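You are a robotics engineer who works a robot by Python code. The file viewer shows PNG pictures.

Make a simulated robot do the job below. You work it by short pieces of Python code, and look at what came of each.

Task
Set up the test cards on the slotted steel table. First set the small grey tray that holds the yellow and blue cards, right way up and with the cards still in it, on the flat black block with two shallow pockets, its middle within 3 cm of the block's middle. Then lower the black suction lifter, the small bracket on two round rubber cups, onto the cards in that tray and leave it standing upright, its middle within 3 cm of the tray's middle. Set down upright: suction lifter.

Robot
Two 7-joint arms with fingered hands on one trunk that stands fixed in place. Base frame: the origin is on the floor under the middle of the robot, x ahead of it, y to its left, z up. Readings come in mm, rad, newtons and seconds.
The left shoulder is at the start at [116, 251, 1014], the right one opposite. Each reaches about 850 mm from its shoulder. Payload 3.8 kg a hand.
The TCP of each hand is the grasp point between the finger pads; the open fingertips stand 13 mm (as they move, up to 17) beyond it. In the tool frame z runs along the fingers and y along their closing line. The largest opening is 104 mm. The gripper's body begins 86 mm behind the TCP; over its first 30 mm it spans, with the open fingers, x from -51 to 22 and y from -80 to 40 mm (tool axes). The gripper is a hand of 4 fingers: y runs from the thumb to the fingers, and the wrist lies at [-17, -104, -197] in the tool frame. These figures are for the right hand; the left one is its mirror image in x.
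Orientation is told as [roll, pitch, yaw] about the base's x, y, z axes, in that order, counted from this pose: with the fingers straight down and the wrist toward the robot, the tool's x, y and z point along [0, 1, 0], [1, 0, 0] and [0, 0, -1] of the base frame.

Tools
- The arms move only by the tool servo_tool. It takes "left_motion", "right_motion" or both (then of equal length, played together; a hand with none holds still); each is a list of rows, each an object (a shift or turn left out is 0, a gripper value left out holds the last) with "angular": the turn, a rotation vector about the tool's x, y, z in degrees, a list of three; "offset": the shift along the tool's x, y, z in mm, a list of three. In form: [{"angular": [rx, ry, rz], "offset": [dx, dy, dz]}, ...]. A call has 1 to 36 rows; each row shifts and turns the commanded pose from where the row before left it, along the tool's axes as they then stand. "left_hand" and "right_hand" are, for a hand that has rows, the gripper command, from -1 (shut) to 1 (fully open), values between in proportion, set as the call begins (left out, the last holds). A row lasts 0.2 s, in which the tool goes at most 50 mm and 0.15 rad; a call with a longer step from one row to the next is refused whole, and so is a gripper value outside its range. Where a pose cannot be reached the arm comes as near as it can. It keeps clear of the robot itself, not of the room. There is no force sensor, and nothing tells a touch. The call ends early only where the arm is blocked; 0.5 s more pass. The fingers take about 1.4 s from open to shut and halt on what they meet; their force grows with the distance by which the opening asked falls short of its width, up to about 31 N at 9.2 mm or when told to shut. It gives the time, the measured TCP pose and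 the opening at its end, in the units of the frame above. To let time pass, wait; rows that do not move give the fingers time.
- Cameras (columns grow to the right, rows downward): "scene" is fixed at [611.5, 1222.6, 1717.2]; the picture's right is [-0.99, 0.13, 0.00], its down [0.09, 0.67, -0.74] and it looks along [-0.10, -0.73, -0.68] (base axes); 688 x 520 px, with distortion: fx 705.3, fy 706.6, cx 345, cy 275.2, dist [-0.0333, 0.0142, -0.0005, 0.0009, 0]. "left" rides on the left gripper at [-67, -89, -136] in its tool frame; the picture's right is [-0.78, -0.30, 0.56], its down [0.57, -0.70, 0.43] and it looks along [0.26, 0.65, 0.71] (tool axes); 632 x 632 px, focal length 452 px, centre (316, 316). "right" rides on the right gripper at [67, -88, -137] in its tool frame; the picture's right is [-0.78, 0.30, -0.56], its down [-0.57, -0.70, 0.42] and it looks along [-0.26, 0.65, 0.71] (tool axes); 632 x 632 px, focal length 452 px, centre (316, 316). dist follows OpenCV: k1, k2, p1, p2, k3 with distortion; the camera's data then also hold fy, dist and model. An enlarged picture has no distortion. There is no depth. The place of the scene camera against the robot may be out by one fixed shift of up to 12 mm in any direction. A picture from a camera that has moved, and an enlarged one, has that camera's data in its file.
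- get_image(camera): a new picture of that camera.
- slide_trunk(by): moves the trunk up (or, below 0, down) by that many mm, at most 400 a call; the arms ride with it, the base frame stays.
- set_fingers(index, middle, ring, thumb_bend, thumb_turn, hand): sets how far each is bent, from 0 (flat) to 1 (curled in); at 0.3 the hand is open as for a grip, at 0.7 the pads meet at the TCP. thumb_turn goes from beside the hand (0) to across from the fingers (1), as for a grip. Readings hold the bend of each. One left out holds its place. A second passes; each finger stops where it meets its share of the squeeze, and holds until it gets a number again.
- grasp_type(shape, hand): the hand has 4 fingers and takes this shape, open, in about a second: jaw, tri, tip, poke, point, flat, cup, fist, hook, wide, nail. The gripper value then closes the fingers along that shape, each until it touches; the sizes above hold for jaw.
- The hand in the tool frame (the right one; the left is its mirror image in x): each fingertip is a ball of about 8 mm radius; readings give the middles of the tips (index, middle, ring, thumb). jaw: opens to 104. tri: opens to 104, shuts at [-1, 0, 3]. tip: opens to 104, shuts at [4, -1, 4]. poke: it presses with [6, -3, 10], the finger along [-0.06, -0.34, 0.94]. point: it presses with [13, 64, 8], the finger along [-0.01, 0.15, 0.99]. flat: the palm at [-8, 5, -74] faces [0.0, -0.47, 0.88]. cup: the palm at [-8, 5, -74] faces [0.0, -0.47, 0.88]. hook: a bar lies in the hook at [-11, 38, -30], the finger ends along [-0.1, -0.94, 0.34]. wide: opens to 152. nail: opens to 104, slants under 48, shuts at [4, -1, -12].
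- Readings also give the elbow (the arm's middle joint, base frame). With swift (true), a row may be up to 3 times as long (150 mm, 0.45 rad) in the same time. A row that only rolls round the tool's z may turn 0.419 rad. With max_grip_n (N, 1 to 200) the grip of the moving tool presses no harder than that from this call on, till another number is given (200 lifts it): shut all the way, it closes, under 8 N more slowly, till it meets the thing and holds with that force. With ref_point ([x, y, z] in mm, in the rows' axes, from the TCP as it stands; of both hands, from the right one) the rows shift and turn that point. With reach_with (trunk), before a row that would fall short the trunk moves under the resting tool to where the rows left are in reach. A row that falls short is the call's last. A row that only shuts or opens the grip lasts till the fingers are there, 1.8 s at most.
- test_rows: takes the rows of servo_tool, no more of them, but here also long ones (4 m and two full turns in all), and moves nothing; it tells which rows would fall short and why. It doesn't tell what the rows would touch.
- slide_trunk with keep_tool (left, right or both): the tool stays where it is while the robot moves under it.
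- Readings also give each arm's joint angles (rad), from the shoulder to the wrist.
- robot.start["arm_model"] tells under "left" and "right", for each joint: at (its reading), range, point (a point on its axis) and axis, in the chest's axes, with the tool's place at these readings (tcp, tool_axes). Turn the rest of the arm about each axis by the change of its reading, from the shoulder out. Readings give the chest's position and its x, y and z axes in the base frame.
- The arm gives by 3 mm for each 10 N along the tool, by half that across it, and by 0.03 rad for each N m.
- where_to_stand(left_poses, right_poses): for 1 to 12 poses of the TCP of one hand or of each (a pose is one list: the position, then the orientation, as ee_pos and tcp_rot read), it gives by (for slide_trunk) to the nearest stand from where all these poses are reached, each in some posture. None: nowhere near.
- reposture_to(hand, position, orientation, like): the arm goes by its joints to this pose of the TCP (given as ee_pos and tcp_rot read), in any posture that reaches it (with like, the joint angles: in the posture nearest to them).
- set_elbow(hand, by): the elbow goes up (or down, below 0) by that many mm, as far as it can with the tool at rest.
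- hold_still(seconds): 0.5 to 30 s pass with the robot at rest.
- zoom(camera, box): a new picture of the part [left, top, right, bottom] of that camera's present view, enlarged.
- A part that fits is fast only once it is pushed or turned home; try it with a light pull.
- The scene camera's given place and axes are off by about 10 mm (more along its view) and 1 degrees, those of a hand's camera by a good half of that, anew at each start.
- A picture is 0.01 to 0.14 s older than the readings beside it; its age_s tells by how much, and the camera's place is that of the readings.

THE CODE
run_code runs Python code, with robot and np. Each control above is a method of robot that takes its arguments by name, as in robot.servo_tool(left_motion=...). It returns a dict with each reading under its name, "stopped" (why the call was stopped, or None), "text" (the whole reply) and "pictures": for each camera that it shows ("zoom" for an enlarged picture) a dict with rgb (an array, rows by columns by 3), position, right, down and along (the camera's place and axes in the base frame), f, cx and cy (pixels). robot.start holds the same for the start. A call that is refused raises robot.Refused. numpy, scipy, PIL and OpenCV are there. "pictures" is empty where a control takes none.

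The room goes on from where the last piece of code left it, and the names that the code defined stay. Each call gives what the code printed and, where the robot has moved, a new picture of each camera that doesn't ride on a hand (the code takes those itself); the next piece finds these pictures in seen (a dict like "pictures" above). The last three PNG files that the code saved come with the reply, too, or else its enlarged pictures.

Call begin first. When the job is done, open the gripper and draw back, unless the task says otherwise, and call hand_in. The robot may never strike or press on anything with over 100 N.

Request:
begin()

```text
The code runs in /workdir/runs/start0.
time_s: 0.0
left_ee_pos: [321.6, 466.3, 1072.4]
left_tcp_rot: [0.0, 0.002, -0.001]
left_width: 103.6
left_shape: jaw
left_bend: [0.3, 0.3, 0.3, 0.3, 0.98]
left_fingertips: [[-12.0, 58.9, 2.4], [10.6, 60.0, 4.1], [34.9, 60.8, 0.1], [0.2, -59.3, 0.1]]
left_joint angles: [-0.588, 1.436, 2.016, 2.107, 1.843, -2.018, 0.461]
left_elbow: [96.6, 573.8, 1013.8]
right_ee_pos: [503.7, 52.0, 1088.6]
right_tcp_rot: [-0.002, -0.001, -0.001]
right_width: 103.7
right_shape: jaw
right_bend: [0.3, 0.3, 0.3, 0.3, 0.98]
right_fingertips: [[12.5, 59.5, 2.7], [-11.3, 60.0, 4.0], [-35.0, 59.4, -0.4], [-0.6, -60.0, 1.3]]
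right_joint angles: [2.321, 0.063, -1.225, 1.562, -1.742, 1.901, -1.7]
right_elbow: [397.5, -242.4, 1175.4]
trunk travel left (down, up): [-169.0, 587.0]
chest position: [101.0, 1.2, 1017.6]
chest axes: [[0.9653, -0.0001, -0.261], [-0.0004, 1.0, -0.0017], [0.261, 0.0017, 0.9653]]
at 0 s; pictures: scene
```

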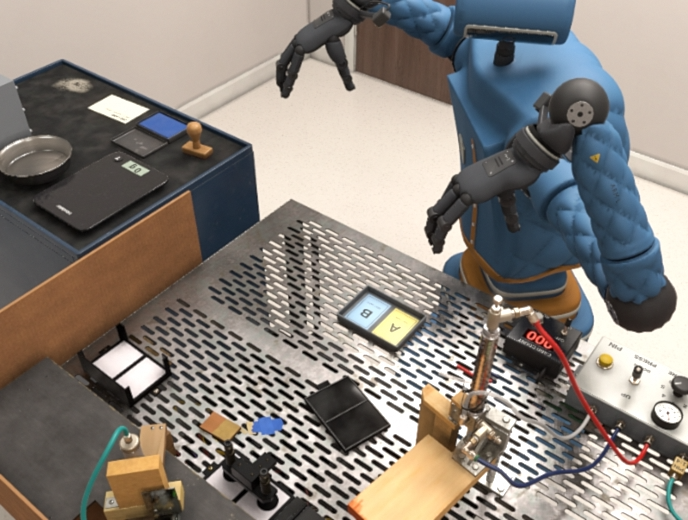

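```python
from PIL import Image
import json
def save(p,name):
    Image.fromarray(p['rgb']).save(name)
print({k:(v if k!='pictures' else list(v)) for k,v in robot.start.items() if k not in('text',)})
sc=robot.start['pictures']['scene']
print({k:v for k,v in sc.items() if k!='rgb'})
z1=robot.zoom(camera='scene',box=[320,270,440,370])['pictures']['zoom']
z2=robot.zoom(camera='scene',box=[285,360,405,460])['pictures']['zoom']
z3=robot.zoom(camera='scene',box=[190,420,330,520])['pictures']['zoom']
save(z1,'z1.png');save(z2,'z2.png');save(z3,'z3.png')
print({k:v for k,v in z1.items() if k!='rgb'},z1['rgb'].shape)
```

```text
{'stopped': None, 'time_s': 0.0, 'left_ee_pos': [321.6, 466.3, 1072.4], 'left_tcp_rot': [0.0, 0.002, -0.001], 'left_width': 103.6, 'left_shape': 'jaw', 'left_bend': [0.3, 0.3, 0.3, 0.3, 0.98], 'left_fingertips': [[-12.0, 58.9, 2.4], [10.6, 60.0, 4.1], [34.9, 60.8, 0.1], [0.2, -59.3, 0.1]], 'left_joint angles': [-0.588, 1.436, 2.016, 2.107, 1.843, -2.018, 0.461], 'left_elbow': [96.6, 573.8, 1013.8], 'right_ee_pos': [503.7, 52.0, 1088.6], 'right_tcp_rot': [-0.002, -0.001, -0.001], 'right_width': 103.7, 'right_shape': 'jaw', 'right_bend': [0.3, 0.3, 0.3, 0.3, 0.98], 'right_fingertips': [[12.5, 59.5, 2.7], [-11.3, 60.0, 4.0], [-35.0, 59.4, -0.4], [-0.6, -60.0, 1.3]], 'right_joint angles': [2.321, 0.063, -1.225, 1.562, -1.742, 1.901, -1.7], 'right_elbow': [397.5, -242.4, 1175.4], 'trunk travel left (down, up)': [-169.0, 587.0], 'chest position': [101.0, 1.2, 1017.6], 'chest axes': [[0.9653, -0.0001, -0.261], [-0.0004, 1.0, -0.0017], [0.261, 0.0017, 0.9653]], 'pictures': ['scene', 'right', 'left'], 'arm_model': {'left': {'at': [-0.58765, 1.43641, 2.01551, 2.10626, 1.84394, -2.0169, 0.46059], 'range': [[-1.15192, 2.96706], [-0.40143, 2.56563], [-2.56563, 2.56563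], [0.03491, 2.51327], [-2.86234, 2.86234], [-2.00713, 2.00713], [-3.00197, 3.00197]], 'point': [[16.0, 179.9, 0.5], [16.0, 248.9, 0.6], [8.8, 344.8, -10.0], [-4.0, 572.0, -5.8], [10.7, 560.6, 92.2], [41.8, 479.0, 274.8], [85.3, 479.2, 241.1]], 'axis': [[0.0004, -1.0, -0.0016], [0.8342, 0.0013, -0.5514], [0.0743, -0.9911, 0.1101], [0.9881, 0.0583, -0.142], [-0.1534, 0.4031, -0.9022], [-0.2709, -0.8952, -0.3539], [-0.7911, -0.0024, 0.6117]], 'slides': [False, False, False, False, False, False, False], 'tcp': [194.3, 462.8, 112.7], 'tool_axes': [[-0.0011, 1.0, 0.0025], [0.9646, 0.0004, 0.2636], [0.2636, 0.0027, -0.9646]]}, 'right': {'at': [2.32042, 0.0637, -1.22435, 1.56155, -1.74236, 1.90031, -1.7003], 'range': [[-1.15192, 2.96706], [-0.40143, 2.56563], [-2.56563, 2.56563], [0.03491, 2.51327], [-2.86234, 2.86234], [-2.00713, 2.00713], [-3.00197, 3.00197]], 'point': [[16.2, -183.4, -0.1], [16.2, -252.4, -0.2], [86.6, -258.6, 65.8], [245.3, -245.4, 228.4], [249.5, -158.3, 276.8], [212.6, 31.4, 336.8], [256.2, 31.6, 303.2]], 'axis': [[0.0004, -1.0, -0.0016], [0.6841, 0.0015, -0.7294], [0.728, -0.0644, 0.6826], [-0.659, -0.3402, 0.6708], [-0.1822, 0.9375, 0.2965], [-0.6064, 0.1302, -0.7844], [0.7913, 0.002, -0.6114]], 'slides': [False, False, False, False, False, False, False], 'tcp': [365.3, 48.7, 174.8], 'tool_axes': [[-0.001, 1.0, 0.002], [0.9645, 0.0004, 0.264], [0.264, 0.0022, -0.9645]]}}}
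{'position': array([ 611.5, 1222.6, 1717.2]), 'right': array([-0.991 ,  0.1336,  0.    ]), 'down': array([ 0.0904,  0.6706, -0.7363]), 'along': array([-0.0984, -0.7297, -0.6767]), 'f': 705.3, 'cx': 345.0, 'cy': 275.2, 'fy': 706.6, 'dist': array([-0.0333,  0.0142, -0.0005,  0.0009,  0.    ]), 'model': 'radial', 'age_s': 0.048}
{'position': array([ 611.5, 1222.6, 1717.2]), 'right': array([-0.991 ,  0.1336,  0.    ]), 'down': array([ 0.0904,  0.6706, -0.7363]), 'along': array([-0.0984, -0.7297, -0.6767]), 'f': 3642.3, 'cx': 163.1, 'cy': 26.7, 'age_s': 0.048} (516, 688, 3)
at 0 s; pictures: z1.png, z2.png, z3.png
```

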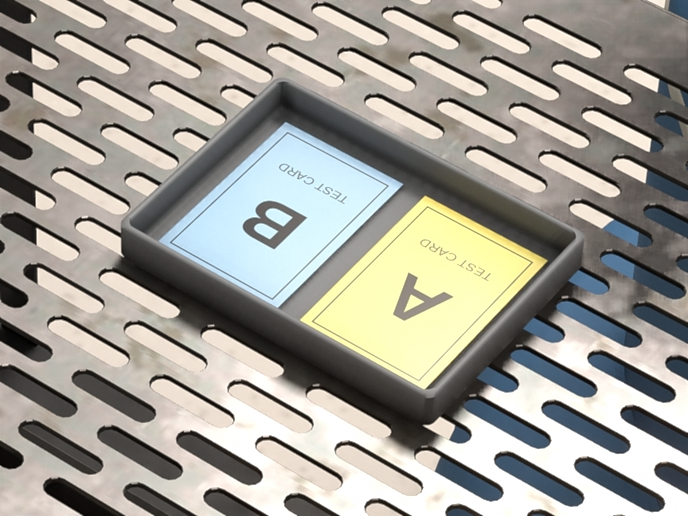

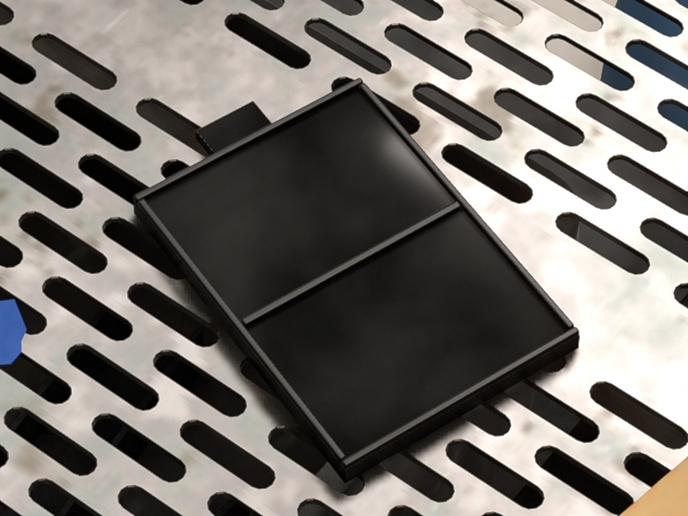

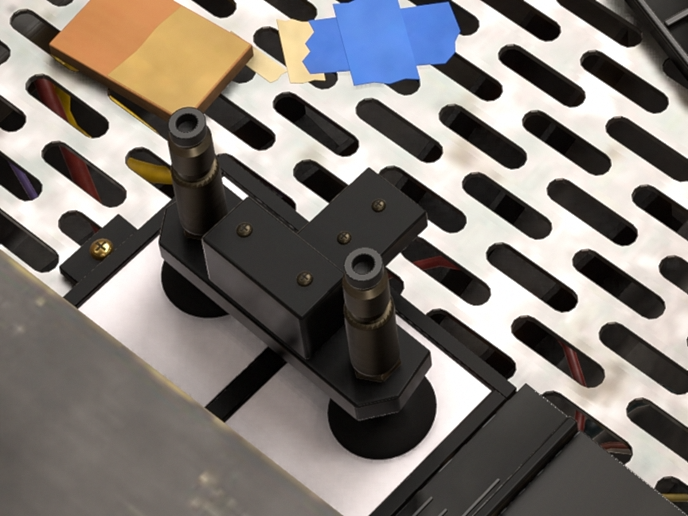

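```python
pl=robot.get_image(camera='left')['pictures']['left']
pr=robot.get_image(camera='right')['pictures']['right']
save(pl,'l.png');save(pr,'r.png')
for p in (pl,pr): print({k:v for k,v in p.items() if k!='rgb'})
Image.fromarray(sc['rgb']).resize((1376,1040),Image.LANCZOS).save('s.png')
```

```text
{'position': array([ 234. ,  400.3, 1209.6]), 'right': array([-0.2963, -0.776 , -0.5567]), 'down': array([-0.7025,  0.572 , -0.4234]), 'along': array([ 0.647 ,  0.2656, -0.7147]), 'f': 452.1, 'cx': 316.0, 'cy': 316.0, 'age_s': 0.042}
{'position': array([ 414.2,  119.5, 1226.2]), 'right': array([ 0.296 , -0.7752,  0.5582]), 'down': array([-0.7019, -0.5728, -0.4234]), 'along': array([ 0.6479, -0.2664, -0.7135]), 'f': 452.1, 'cx': 316.0, 'cy': 316.0, 'age_s': 0.052}
at 0 s; pictures: l.png, r.png, s.png
```

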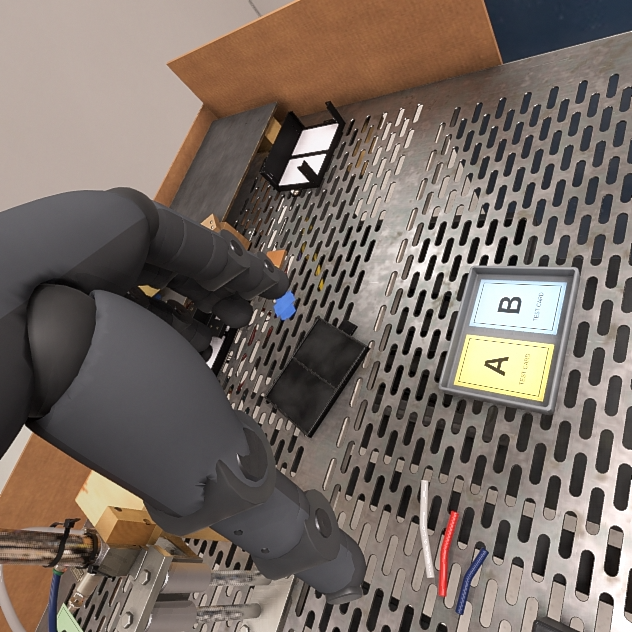

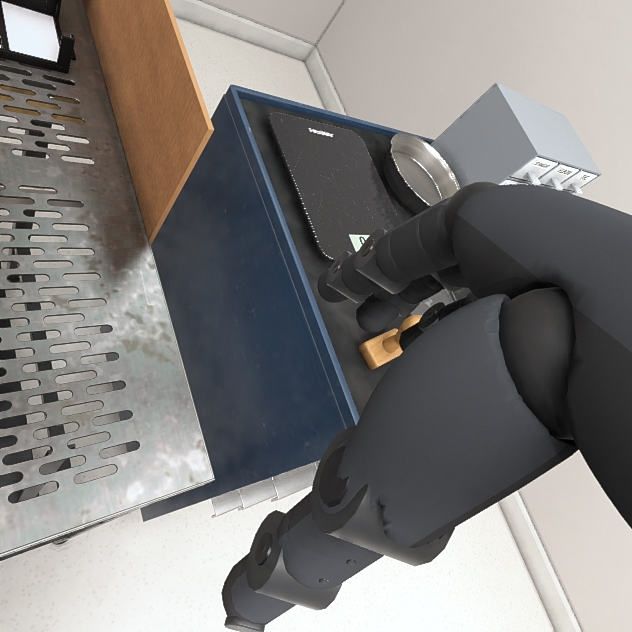

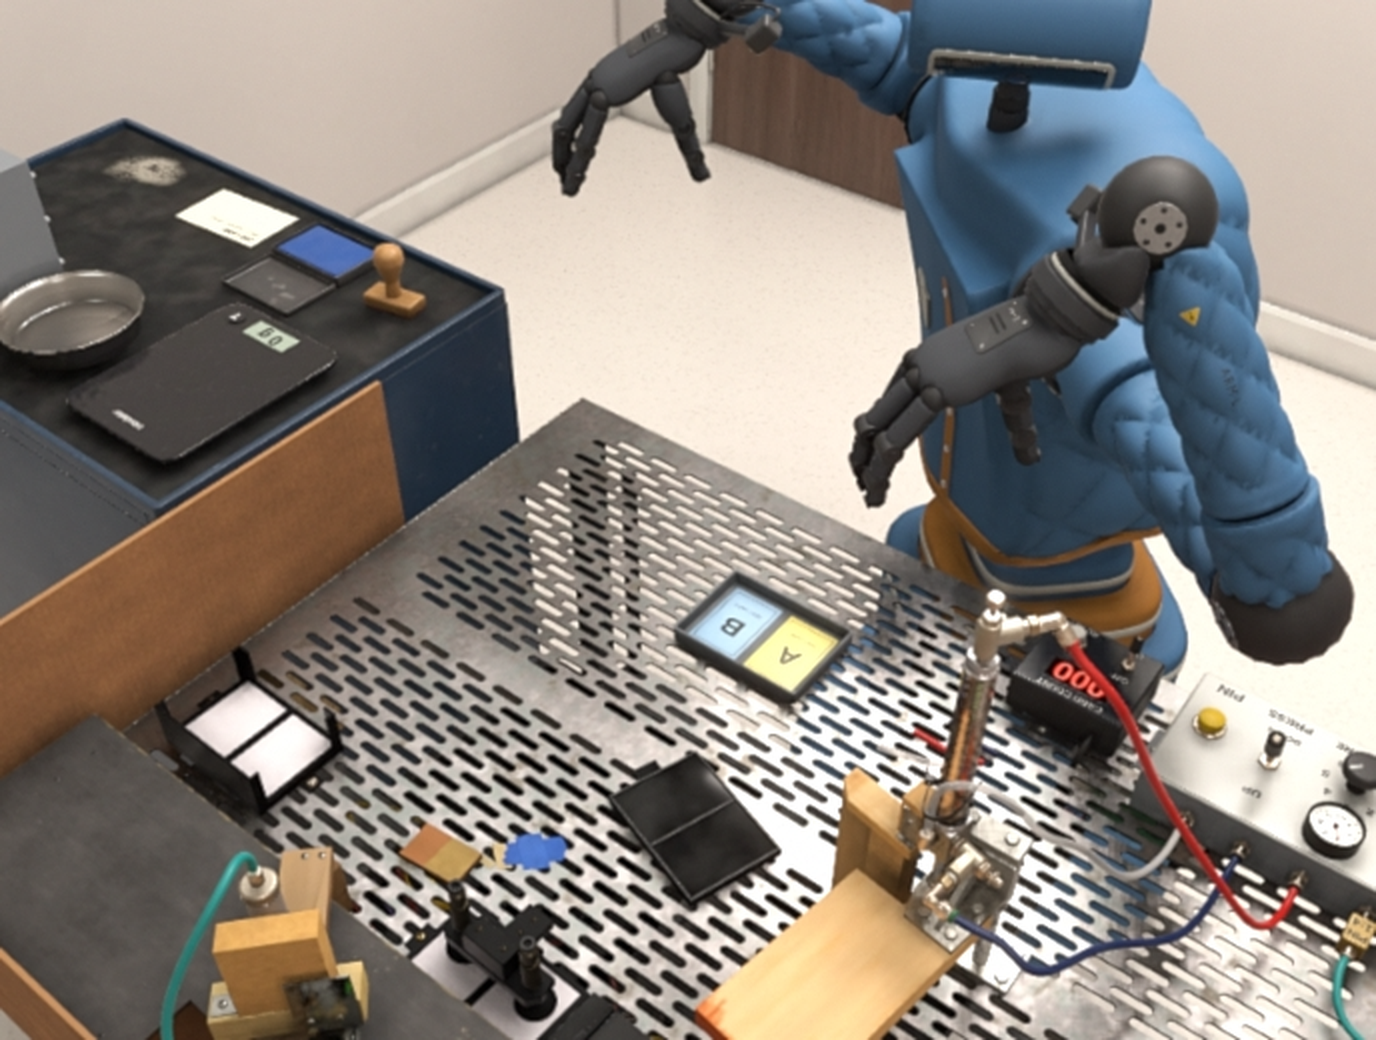

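```python
import cv2
from scipy.spatial.transform import Rotation as Rot
np.set_printoptions(precision=1,suppress=True)
def ray(p,u,v):
    fy=p.get('fy',p['f'])
    if p.get('dist') is not None and np.any(p.get('dist')):
        K=np.array([[p['f'],0,p['cx']],[0,fy,p['cy']],[0,0,1.]])
        x,y=cv2.undistortPoints(np.array([[[u,v]]],float),K,np.array(p['dist'],float))[0,0]
    else: x,y=(u-p['cx'])/p['f'],(v-p['cy'])/fy
    d=np.array(p['along'])+x*np.array(p['right'])+y*np.array(p['down'])
    return np.array(p['position'],float),d/np.linalg.norm(d)
def onz(p,u,v,z):
    o,d=ray(p,u,v); return o+d*(z-o[2])/d[2]
def tri(*obs):
    A=np.zeros((3,3));b=np.zeros(3);rs=[ray(*o) for o in obs]
    for o,d in rs:
        M=np.eye(3)-np.outer(d,d);A+=M;b+=M@o
    X=np.linalg.solve(A,b)
    return X,np.array([np.linalg.norm(np.cross(X-o,d)) for o,d in rs])
def proj(p,X):
    q=np.array(X,float)-p['position']; x,y,z=q@p['right'],q@p['down'],q@p['along']
    x/=z;y/=z
    if p.get('dist') is not None:
        k1,k2,p1,p2,k3=p['dist'];r2=x*x+y*y;k=1+k1*r2+k2*r2*r2+k3*r2**3
        x,y=x*k+2*p1*x*y+p2*(r2+2*x*x),y*k+p1*(r2+2*y*y)+2*p2*x*y
    return np.array([p['cx']+p['f']*x,p['cy']+p.get('fy',p['f'])*y])
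def zoom(cam,box,name=None):
    p=robot.zoom(camera=cam,box=[int(b) for b in box])['pictures']['zoom']
    if name: save(p,name)
    return p
def img(cam,name=None):
    p=robot.get_image(camera=cam)['pictures'][cam]
    if name: save(p,name)
    return p
l1=zoom('left',[425,250,600,425],'a.png')
l2=zoom('left',[245,295,395,445],'b.png')
l3=zoom('left',[130,250,290,410],'c.png')
```

```text
at 0 s; pictures: a.png, b.png, c.png
```

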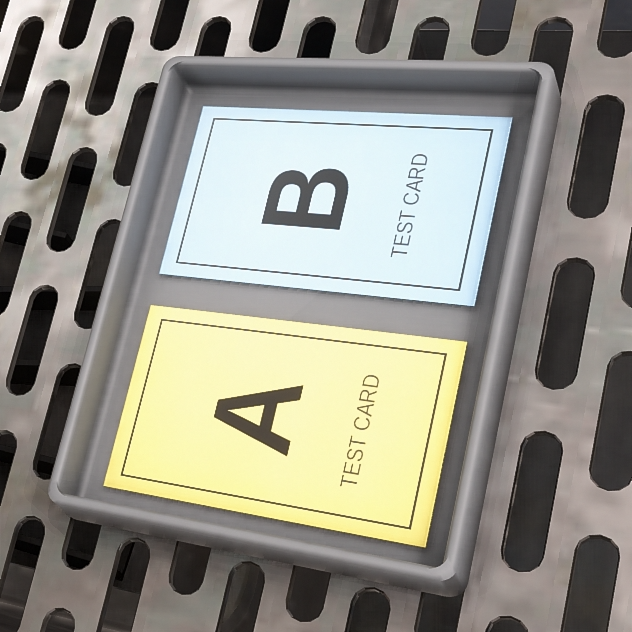

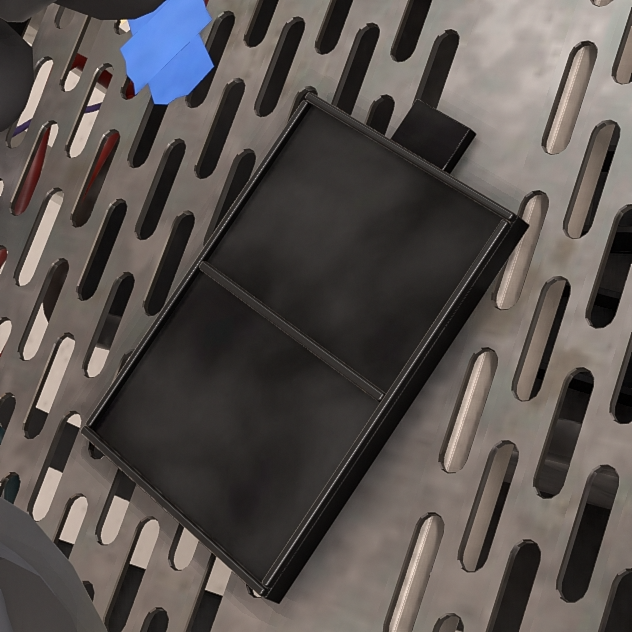

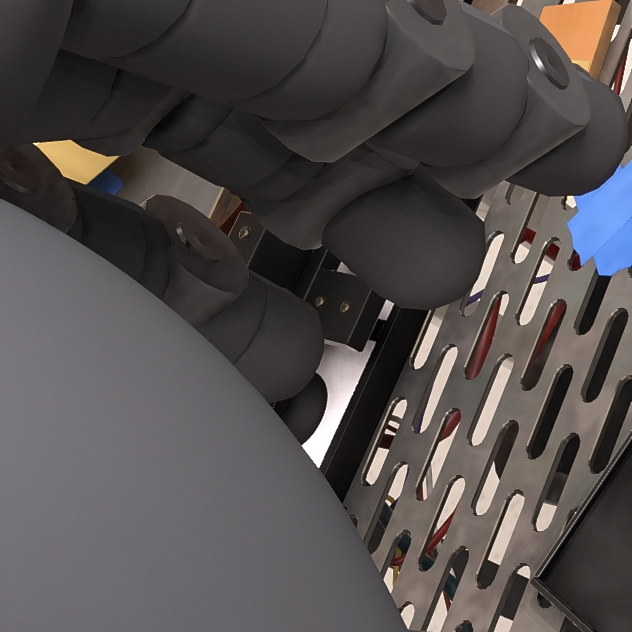

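```python
for n,a,b in [('B tc out',(286,122),(512,117)),('B tc in',(403,184),(475,306)),('A tc in',(425,196),(467,341)),('A tc out',(547,261),(427,547)),
 ('tray1',(279,82),(547,68)),('tray2',(579,235),(455,582)),('tray3',(430,396),(55,495)),('tray4',(126,221),(170,62))]:
    print(n,*tri((z1,*a),(l1,*b)))
for n,a,b in [('blk1',(359,81),(516,216)),('blk2',(577,330),(264,594)),('blk3',(345,463),(84,431)),('blk4',(136,197),(307,94)),('mid1',(458,206),(381,397)),('mid2',(245,322),(201,265)),('tab1',(253,102),(475,133)),('tab2',(196,132),(419,99))]:
    print(n,*tri((z2,*a),(l2,*b)))
for n,a,b in [('screw1',(378,206),(345,307)),('screw2',(344,238),(320,301)),('screw3',(245,231),(244,233))]:
    print(n,*tri((z3,*a),(l3,*b)))
```

```text
B tc out [444.  318.  824.7] [2.7 2.7]
B tc in [408.6 352.5 824.1] [2.3 2.3]
A tc in [402.3 359.  824. ] [2.1 2.1]
A tc out [366.9 393.5 823. ] [1.7 1.7]
tray1 [444.9 306.9 833.7] [2.7 2.7]
tray2 [355.5 392.8 832.7] [2.8 2.8]
tray3 [419.5 456.7 832.7] [2. 2.]
tray4 [506.8 370.3 835.8] [3.4 3.4]
blk1 [507.1 501.8 824.8] [3. 3.]
blk2 [456.1 602.7 824.7] [2.6 2.6]
blk3 [529.8 639.9 825.3] [3.3 3.3]
blk4 [580.6 539.6 826.9] [3.4 3.4]
mid1 [484.2 553.9 825.4] [2.5 2.5]
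mid2 [552.9 588.6 826.2] [3.1 3.1]
tab1 [540.4 502.6 820.3] [3.6 3.6]
tab2 [559.8 512.4 821.2] [3.1 3.1]
screw1 [644.  662.4 856.2] [3.8 3.8]
screw2 [654.1 671.7 856.3] [3.8 3.8]
screw3 [680.2 680.  878.2] [3.9 3.9]
at 0 s; pictures: none, as the robot has not moved
```

```python
z4=zoom('scene',[340,280,580,520],'a.png')
l4=zoom('left',[0,400,320,632],'b.png')
z5=zoom('scene',[60,380,340,520],'c.png')
```

```text
at 0 s; pictures: a.png, b.png, c.png
```

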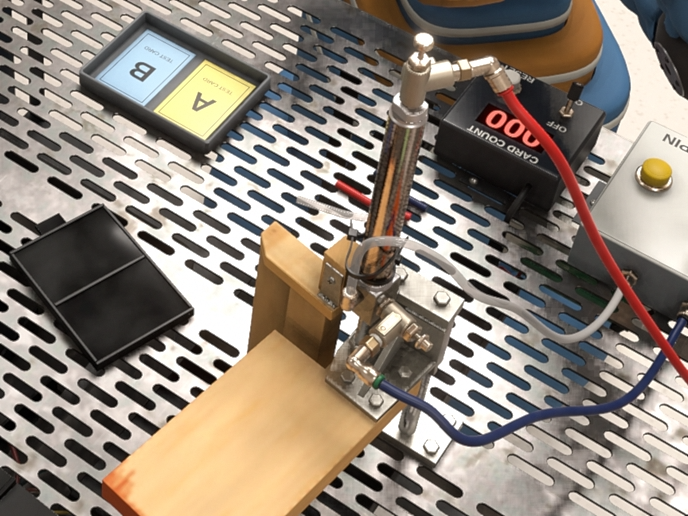

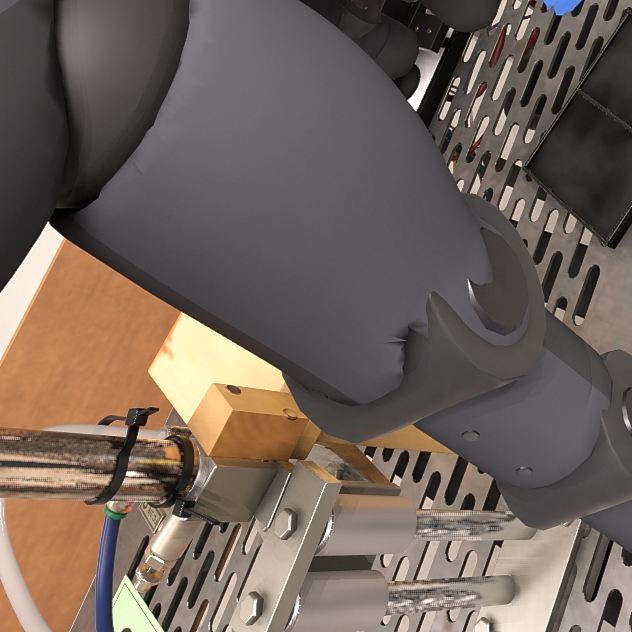

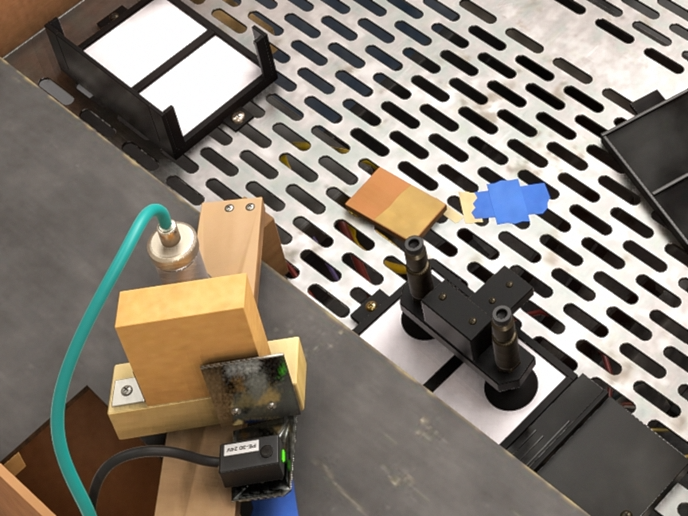

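```python
print('cyl base',*tri((z4,375,275),(l4,190,470)))
print('board corner',*tri((z4,105,485),(l4,180,315)),*tri((z4,105,485),(l4,150,372)))
print('bolt',*tri((z4,440,298),(l4,252,607)))
X,_=tri((z4,375,275),(l4,190,470))
o,d=ray(z4,423,40); t=((X[:2]-o[:2])@d[:2])/(d[:2]@d[:2]); print('cyl top',o+t*d)
for n,uv in [('wood foot',(250,350)),('counter',(437,160)),('counter2',(545,208)),('box',(570,260))]: print(n,onz(z4,*uv,817))
for z in (850,880,910,940): print(z,onz(z4,275,225,z),onz(z4,275,332,z),onz(z4,105,480,z))
for z in (850,880,910,940): print('belt',z,onz(z5,10,62,z),onz(z5,590,516,z))
print(onz(z3,383,410,825),onz(z3,210,275,825))
```

```text
cyl base [375.5 708.8 991.4] [1. 1.]
board corner [525.5 801.2 930.5] [26. 26.] [513.  811.2 938.2] [40.1 40.1]
bolt [331.5 711.2 963.9] [1.8 1.8]
cyl top [ 376.6  708.3 1185.6]
wood foot [424.  635.8 817. ]
counter [242.  483.6 817. ]
counter2 [174.7 541.3 817. ]
box [173.6 590.9 817. ]
850 [390.7 555.2 850. ] [411.  645.4 850. ] [541. 739. 850.]
880 [398.3 578.3 880. ] [417.9 665.4 880. ] [543.4 755.7 880. ]
910 [406.  601.4 910. ] [424.8 685.4 910. ] [545.8 772.5 910. ]
940 [413.6 624.5 940. ] [431.8 705.3 940. ] [548.3 789.2 940. ]
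belt 850 [961.4 444.  850. ] [612.5 799.9 850. ]
belt 880 [949.3 470.9 880. ] [612.4 814.6 880. ]
belt 910 [937.2 497.8 910. ] [612.4 829.2 910. ]
belt 940 [925.1 524.8 940. ] [612.4 843.8 940. ]
[650.2 705.7 825. ] [698.1 655.5 825. ]
at 0 s; pictures: none, as the robot has not moved
```

```python
R0=np.array([[0,1,0],[1,0,0],[0,0,-1.]]).T
def Rof(rpy): return Rot.from_euler('xyz',rpy).as_matrix()@R0
def Rd(yaw,pitch=0,roll=0): return Rof(np.radians([roll,pitch,yaw]))
S={'r':robot.start}
def cur(h='left'):
    r=S['r']; return np.array(r[h+'_ee_pos'],float),Rof(r[h+'_tcp_rot'])
def mkrows(p0,Ra,p1,Rb,step=30,astep=0.1):
    rv=Rot.from_matrix(Ra.T@Rb).as_rotvec()
    n=int(max(1,np.ceil(np.linalg.norm(p1-p0)/step),np.ceil(np.linalg.norm(rv)/astep)))
    rows=[];R=Ra.copy()
    for i in range(n):
        rows.append({'angular':[float(a) for a in np.degrees(rv/n)],'offset':[float(a) for a in R.T@((p1-p0)/n)]})
        R=R@Rot.from_rotvec(rv/n).as_matrix()
    return rows
def show(r,h='left'):
    print('t',r.get('time_s'),'stopped',r.get('stopped'),'pos',r[h+'_ee_pos'],'rpy',np.degrees(r[h+'_tcp_rot']),'w',r[h+'_width'],'elbow',r[h+'_elbow'],'q',r[h+'_joint angles'],'chest',r.get('chest position'))
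def go(p,R=None,h='left',step=30,astep=0.1,grip=None,test=False,**kw):
    p0,Ra=cur(h)
    if R is None: R=Ra
    rows=mkrows(p0,Ra,np.array(p,float),R,step,astep)
    a={h+'_motion':rows}
    if test:
        r=robot.test_rows(**a);print(r['text']);return r
    if grip is not None: a[h+'_hand']=grip
    r=robot.servo_tool(**a,**kw);S['r']=r;show(r,h);return r
go([432,382,980],Rd(45),test=True)
def pose(p,yaw,pitch=0,roll=0): return list(map(float,p))+list(map(float,np.radians([roll,pitch,yaw])))
print(robot.where_to_stand(left_poses=[pose([432,382,830],45),pose([518,571,840],27),pose([675,690,870],45),pose([675,690,960],45),pose([518,571,960],27)])['text'])
```

```text
every row is in reach
left fingertips at the last pose, as now bent (base frame): [[481.0, 415.0, 979.0], [466.0, 432.0, 978.0], [449.0, 448.0, 982.0], [389.0, 339.0, 981.0]]
by: None
at 0 s; pictures: scene
```

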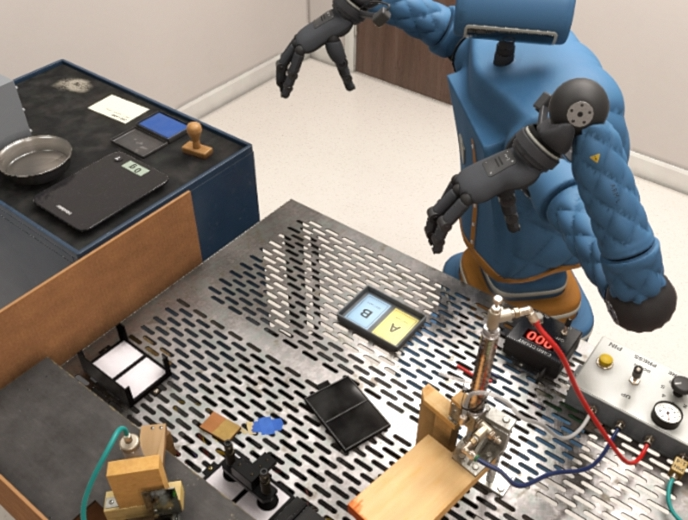

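```python
for a in [([432,382,830],45),([518,571,840],27),([518,571,960],27),([675,690,870],45),([675,690,960],45),([675,690,870],45,-15),([675,690,870],45,-30),([675,690,940],45,-30)]:
    print(a,robot.where_to_stand(left_poses=[pose(*a)])['text'])
```

```text
([432, 382, 830], 45) by: 100.0
([518, 571, 840], 27) by: 0.0
([518, 571, 960], 27) by: 0.0
([675, 690, 870], 45) by: -100.0
([675, 690, 960], 45) by: None
([675, 690, 870], 45, -15) by: -100.0
([675, 690, 870], 45, -30) by: -100.0
([675, 690, 940], 45, -30) by: -100.0
at 0 s; pictures: scene
```

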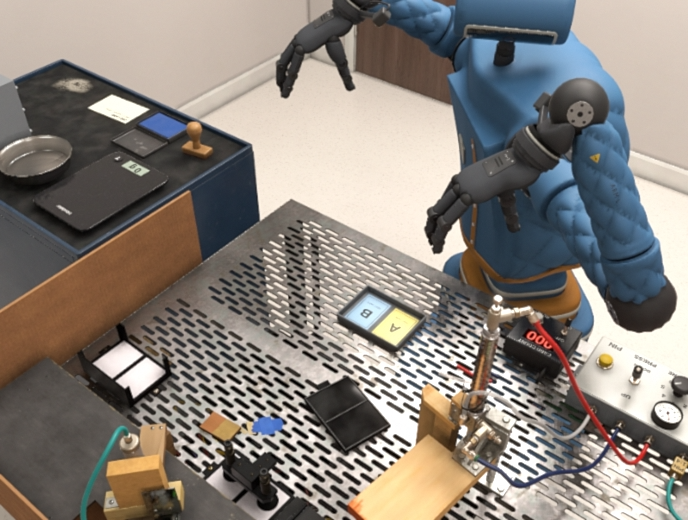

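```python
for uv in [(293,200),(440,270),(480,290),(600,338),(200,262)]: print(uv,onz(sc,*uv,817))
AM=robot.start['arm_model']
def fk(q,r=None,h='left'):
    r=r or S['r']; m=AM[h]
    C=np.array(r['chest axes']).T; c=np.array(r['chest position'])
    R=np.eye(3);t=np.zeros(3);pts=[]
    for i in range(7):
        a=np.array(m['axis'][i]);a/=np.linalg.norm(a);p=np.array(m['point'][i])
        pts.append(c+C@(R@p+t))
        Ri=Rot.from_rotvec(a*(q[i]-m['at'][i])).as_matrix()
        t=R@(p-Ri@p)+t;R=R@Ri
    return c+C@(R@np.array(m['tcp'])+t),C@R@np.array(m['tool_axes']).T,np.array(pts)
P,R,pts=fk(robot.start['left_joint angles']);print(P,R.round(2),pts)
from scipy.optimize import least_squares
def ik(p,R,q0,r=None,h='left',elbow=None):
    rg=np.array(AM[h]['range']);q0=np.clip(q0,rg[:,0]+1e-3,rg[:,1]-1e-3)
    def f(q):
        P,Rr,pts=fk(q,r,h)
        e=[P-p,200*Rot.from_matrix(Rr.T@R).as_rotvec(),0.5*(q-q0)]
        if elbow is not None: e.append(0.01*(pts[3]-elbow))
        return np.concatenate(e)
    s=least_squares(f,q0,bounds=(rg[:,0],rg[:,1]))
    return s.x,np.linalg.norm(s.fun[:6]),fk(s.x,r,h)[2]
q=np.array(robot.start['left_joint angles'])
for a in [([432,382,980],45),([432,382,830],45),([518,571,840],27),([518,571,960],27),([675,690,870],45),([675,690,960],45),([675,690,870],45,-15),([675,690,870],45,-30),([675,690,940],45,-30)]:
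    q,e,pts=ik(np.array(a[0],float),Rd(*a[1:]),q)
    print(a,np.array2string(q,precision=2),round(e,1),'elbow',pts[3],'wrist',pts[5])
```

```text
(293, 200) [559.    2.4 817. ]
(440, 270) [299.6 261.6 817. ]
(480, 290) [239.1 325.1 817. ]
(600, 338) [ 66.  469.2 817. ]
(200, 262) [752.8 177.4 817. ]
[ 317.6  464.4 1074.7] [[-0.  1.  0.]
 [ 1.  0.  0.]
 [ 0.  0. -1.]] [[ 116.5  181.1 1013.6]
 [ 116.5  250.1 1013.6]
 [ 106.7  346.  1005. ]
 [  95.3  573.2 1012. ]
 [ 135.   561.9 1102.8]
 [ 212.7  480.5 1271. ]
 [ 245.9  480.8 1227.1]]
([432, 382, 980], 45) [-0.7   1.79  1.57  2.37  1.43 -2.01  1.63] 0.0 elbow [ 198.4  557.9 1071.6] wrist [ 346.3  320.  1176.5]
([432, 382, 830], 45) [-0.82  1.7   1.12  2.51  1.03 -1.72  1.8 ] 5.9 elbow [ 181.9  566.5 1034.2] wrist [ 354.3  322.1 1028.8]
([518, 571, 840], 27) [-0.79  1.49  1.16  1.86  1.14 -1.19  0.75] 0.0 elbow [ 122.2  573.7 1003.3] wrist [ 417.4  538.5 1036.5]
([518, 571, 960], 27) [-0.62  1.59  1.32  1.76  1.27 -1.48  0.63] 0.0 elbow [ 148.2  571.9 1030.4] wrist [ 417.4  538.5 1156.5]
([675, 690, 870], 45) [-1.11  2.17  1.34  0.63  1.39 -1.04  0.51] 0.0 elbow [ 319.8  499.8 1047.8] wrist [ 589.3  628.  1066.5]
([675, 690, 960], 45) [-0.98  2.35  1.37  0.3   1.42 -1.18  0.29] 0.0 elbow [ 351.9  459.7 1087.8] wrist [ 589.3  628.1 1156.5]
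([675, 690, 870], 45, -15) [-1.11  1.95  1.32  1.11  0.97 -0.91  0.95] 0.0 elbow [ 262.1  538.4 1036. ] wrist [ 555.9  594.6 1032.8]
([675, 690, 870], 45, -30) [-1.15  1.85  1.28  1.34  0.5  -0.84  1.38] 0.0 elbow [ 233.2  551.9 1023.6] wrist [529.7 568.4 987.9]
([675, 690, 940], 45, -30) [-1.02  1.86  1.33  1.34  0.63 -0.93  1.17] 0.0 elbow [ 231.6  551.5 1040.3] wrist [ 529.8  568.4 1058. ]
at 0 s; pictures: none, as the robot has not moved
```

```python
print(robot.where_to_stand(left_poses=[pose([432,382,830],45),pose([518,571,840],27),pose([518,571,900],27)])['text'])
r=robot.slide_trunk(by=100,keep_tool='left');S['r']=r;show(r);print(r['chest axes'],r['right_ee_pos'])
go([432,382,980],Rd(45),test=True)
```

```text
by: 100.0
t 2.2 stopped None pos [320.6, 466.4, 1071.0] rpy [-0.1  0.2  0.1] w 103.6 elbow [12.8, 563.8, 1068.4] q [-0.759, 1.22, 1.719, 2.295, 1.672, -1.691, 0.38] chest [61.6, 2.4, 1118.9]
[[0.9874, -0.0002, -0.1584], [0.0, 1.0, -0.0016], [0.1584, 0.0016, 0.9874]] [503.4, 52.6, 1188.1]
every row is in reach
left fingertips at the last pose, as now bent (base frame): [[482.0, 414.0, 981.0], [467.0, 431.0, 980.0], [450.0, 448.0, 984.0], [390.0, 339.0, 982.0]]
at 2 s; pictures: scene
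```

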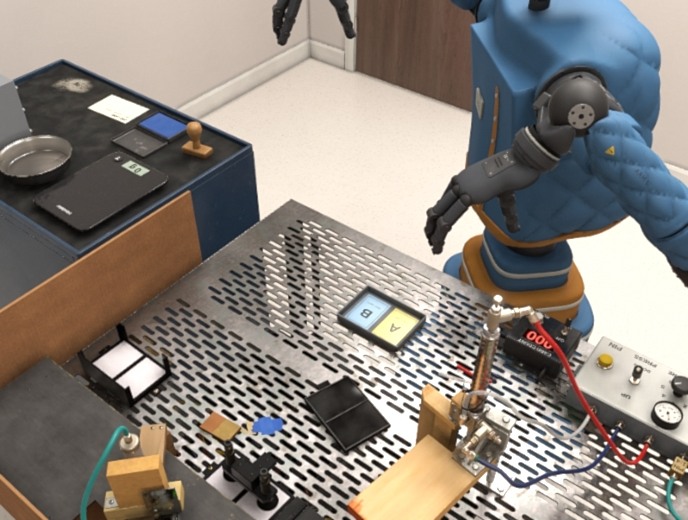

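```python
go([432,382,980],Rd(45))
p1=img('left','a.png')
```

```text
t 4.9 stopped None pos [431.6, 380.9, 983.0] rpy [-0.2 -0.5 44.9] w 103.6 elbow [164.7, 558.8, 1165.0] q [-0.764, 1.803, 1.141, 2.41, 1.171, -1.751, 1.758] chest [62.4, 1.6, 1115.5]
at 5 s; pictures: scene, a.png
```

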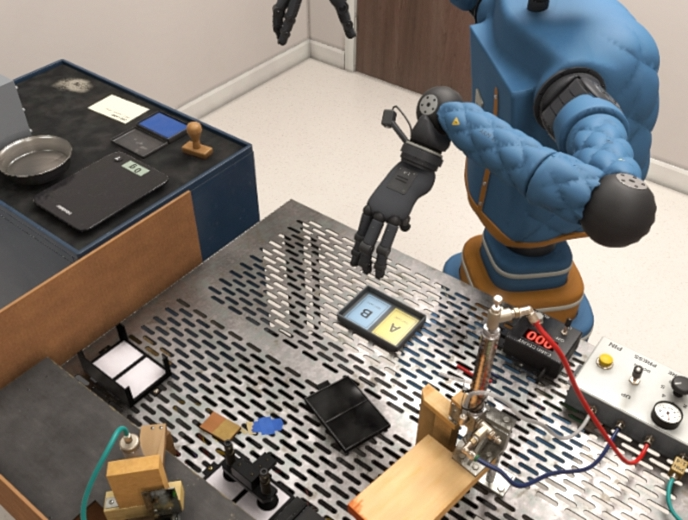

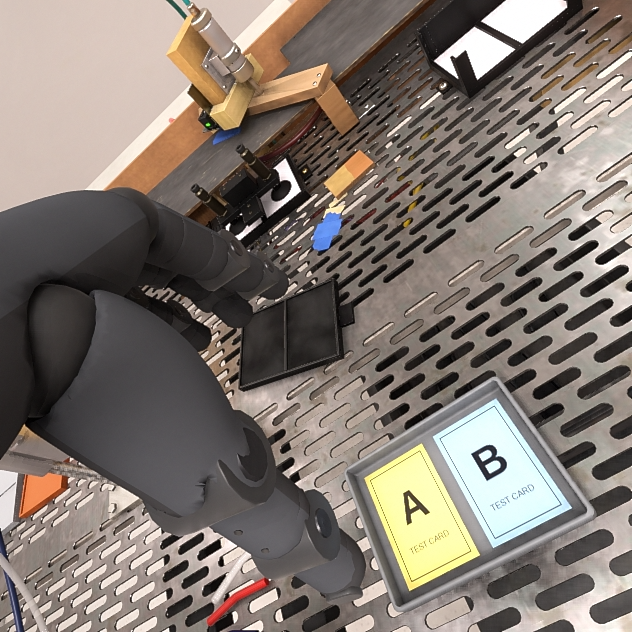

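```python
m1=zoom('left',[335,360,605,630],'a.png')
m2=zoom('left',[225,265,365,405],'b.png')
m3=zoom('left',[180,125,320,265],'c.png')
```

```text
at 5 s; pictures: a.png, b.png, c.png
```

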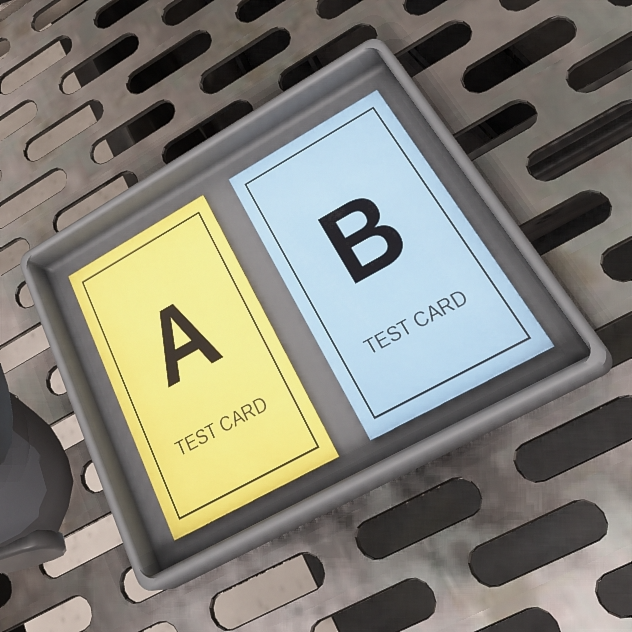

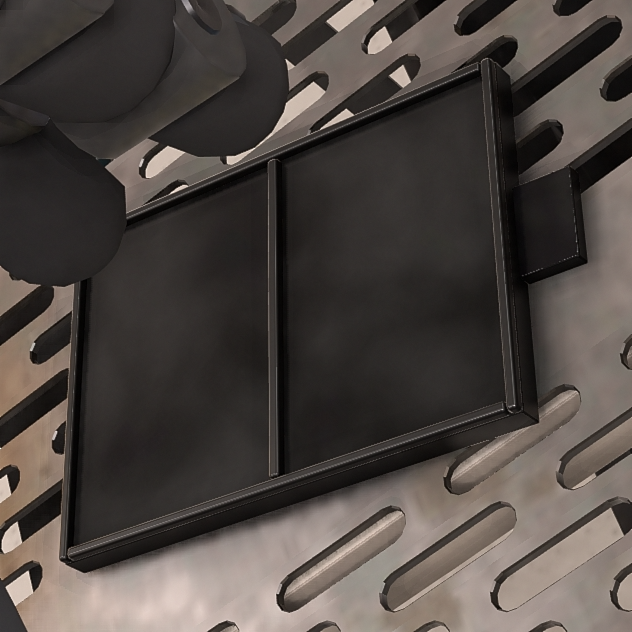

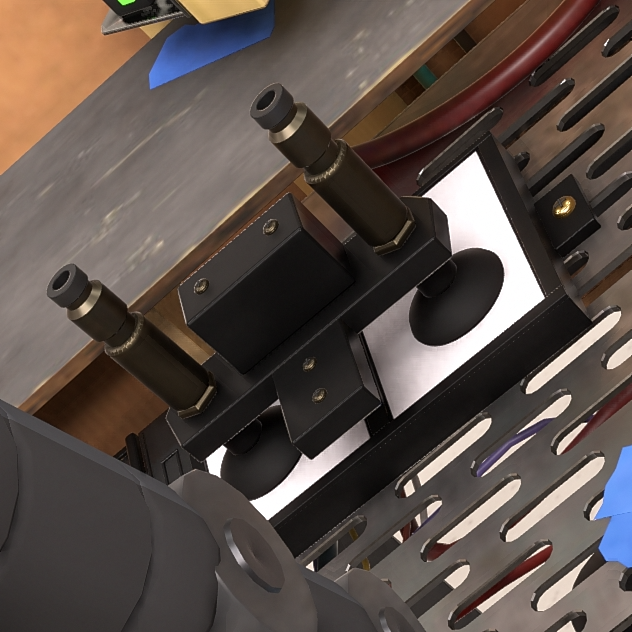

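```python
def T(n,*o):
    X,e=tri(*o);print(n,X,e);return X
print('hand only')
T('B tc out',(l1,512,117),(m1,554,346));T('B tc in',(l1,475,306),(m1,370,440));T('B top in',(l1,160,274),(m1,229,179));T('B top out',(l1,203,107),(m1,376,90))
T('A tc in',(l1,467,341),(m1,339,456));T('A tc out',(l1,427,547),(m1,175,540));T('A top out',(l1,104,486),(m1,69,275));T('A top in',(l1,149,306),(m1,203,196))
t=[T('tray1',(l1,547,68),(m1,603,362)),T('tray2',(l1,455,582),(m1,148,583)),T('tray3',(l1,55,495),(m1,28,262)),T('tray4',(l1,170,62),(m1,375,45))]
print(np.mean(t,0))
T('blk1',(l2,516,216),(m2,519,413));T('blk2',(l2,264,594),(m2,62,561));T('blk4',(l2,307,94),(m2,490,60));T('mid1',(l2,381,397),(m2,275,476));T('mid2',(l2,201,265),(m2,273,160))
T('blk1 bottom',(l2,529,225),(m2,538,423));T('blk2 bottom',(l2,279,603),(m2,84,573))
print('all')
T('B tc out',(l1,512,117),(m1,554,346),(z1,286,122));T('A tc in',(l1,467,341),(m1,339,456),(z1,425,196))
T('screw1',(z3,378,206),(l3,345,307),(m3,319,396));T('screw2',(z3,344,238),(l3,320,301),(m3,309,364));T('screw3',(z3,245,231),(m3,270,227));T('screw4',(z3,305,279),(m3,201,286))
T('postR',(z3,187,123),(m3,266,101));T('postL',(z3,363,264),(m3,62,280))
T('cupR',(z3,205,278),(m3,457,297));T('cupL',(z3,382,411),(m3,261,455))
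```

```text
hand only
B tc out [439.9 317.8 824.3] [2.7 2.7]
B tc in [405.1 352.  823.5] [2.5 2.5]
B top in [456.8 404.8 822.7] [2.7 2.7]
B top out [491.6 370.5 823.4] [2.8 2.8]
A tc in [398.8 358.2 823.5] [2.6 2.6]
A tc out [363.8 392.5 822.8] [2.5 2.5]
A top out [415.6 445.7 822.4] [2.6 2.6]
A top in [450.3 411.4 822.9] [3.1 3.1]
tray1 [439.3 306.9 835.6] [3.1 3.1]
tray2 [352.7 392.9 829.8] [1.8 1.8]
tray3 [415.3 455.5 832. ] [3.2 3.2]
tray4 [501.5 370.3 834.3] [3.3 3.3]
[427.2 381.4 832.9]
blk1 [499.8 500.5 826.4] [3.2 3.2]
blk2 [449.2 599.8 828. ] [2.7 2.7]
blk4 [573.7 539.1 826.1] [3.3 3.3]
mid1 [477.4 551.9 827.5] [3. 3.]
mid2 [545.7 587.3 827. ] [2.8 2.8]
blk1 bottom [500.2 500.5 819.7] [3. 3.]
blk2 bottom [449.  600.5 820.4] [2.8 2.8]
all
B tc out [442.  316.9 824. ] [2.7 3.9 3.9]
A tc in [400.5 357.6 823.2] [2.5 3.6 3.2]
screw1 [640.6 662.5 854.9] [7.1 1.6 6.7]
screw2 [650.7 671.9 855. ] [7.1 1.5 6.6]
screw3 [677.1 679.1 876.1] [6.8 6.8]
screw4 [661.  696.3 876.1] [6.8 6.8]
postR [690.  660.4 902.9] [6.9 6.9]
postL [643.7 710.3 902.6] [6.6 6.6]
cupR [692.2 662.3 827.4] [7.8 7.8]
cupL [643.5 711.4 828.8] [7.3 7.3]
at 5 s; pictures: none, as the robot has not moved
```

```python
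def quad(p,col):
    im=p['rgb'].astype(float);r,g,b=im[...,0],im[...,1],im[...,2]
    m=((r-b>45)&(g-b>40)&(g>150)&(r-g<35)) if col=='y' else ((b-r>14)&(b>170)&(g>160))
    m=cv2.morphologyEx(m.astype(np.uint8),cv2.MORPH_CLOSE,np.ones((9,9),np.uint8))
    cs,_=cv2.findContours(m,cv2.RETR_EXTERNAL,cv2.CHAIN_APPROX_NONE);c=max(cs,key=cv2.contourArea)
    hull=cv2.convexHull(c)
    for e in np.linspace(2,30,30):
        a=cv2.approxPolyDP(hull,e,True)
        if len(a)==4:break
    a=a[:,0].astype(float);c=c[:,0].astype(float);L=[]
    for i in range(4):
        A,B=a[i],a[(i+1)%4];d=(B-A)/np.linalg.norm(B-A);n=np.array([-d[1],d[0]])
        s=(c-A)@d/np.linalg.norm(B-A);k=(abs((c-A)@n)<4)&(s>.1)&(s<.9)
        v=cv2.fitLine(c[k].astype(np.float32),cv2.DIST_HUBER,0,.01,.01).ravel();L.append(v)
    out=[]
    for i in range(4):
        u,v=L[i-1],L[i];s=np.linalg.solve(np.array([u[:2],-v[:2]]).T,v[2:]-u[2:]);out.append(u[2:]+s[0]*u[:2])
    return np.array(out)
for p in (l1,m1): print(quad(p,'y'),quad(p,'b'))
views=[]
def snap(tag):
    p=img('left');P,R=cur()
    uv=np.array([proj(p,X) for X in t]);lo=uv.min(0)-15;hi=uv.max(0)+15;c=(lo+hi)/2;hw=max(hi-lo)/2
    c=np.clip(c,hw,632-hw)
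    z=zoom('left',[c[0]-hw,c[1]-hw,c[0]+hw,c[1]+hw]);views.append((z,P,R));save(p,tag+'.png');return p,z
views.append((l1,np.array(robot.start['left_ee_pos']),Rof(robot.start['left_tcp_rot'])))
views.append((m1,*cur()))
go([360,330,930],Rd(60));p2,_=snap('a')
go([400,470,950],Rd(10));p3,_=snap('b')
go([385,385,910],Rd(45));p4,_=snap('c')
```

```text
[[150.3 305.1]
 [466.3 341.8]
 [424.7 546.7]
 [103.  485.1]] [[202.9 106. ]
 [511.6 117.3]
 [473.4 305.3]
 [159.  272.9]]
[[202.7 194.6]
 [338.2 455.6]
 [174.1 539.5]
 [ 68.2 276.2]] [[376.4  89.9]
 [553.4 345.6]
 [370.  439.3]
 [228.5 179.3]]
t 5.8 stopped None pos [400.6, 355.9, 958.2] rpy [ 0.   0.1 52. ] w 103.6 elbow [185.0, 552.6, 1178.0] q [-0.812, 1.878, 1.087, 2.52, 1.19, -1.817, 2.068] chest [61.7, 2.8, 1120.5]
t 7.9 stopped None pos [401.3, 471.5, 951.7] rpy [-0.1  0.2  9.9] w 103.6 elbow [26.7, 565.1, 1052.1] q [-0.681, 1.232, 1.129, 2.304, 1.21, -1.379, 0.592] chest [62.5, 2.1, 1116.4]
t 9.4 stopped None pos [390.7, 419.4, 926.5] rpy [ 0.2 -0.2 31.5] w 103.6 elbow [65.9, 574.7, 1083.8] q [-0.712, 1.407, 0.963, 2.522, 0.944, -1.564, 1.33] chest [62.5, 2.0, 1116.4]
at 9 s; pictures: scene, a.png, b.png, c.png
```

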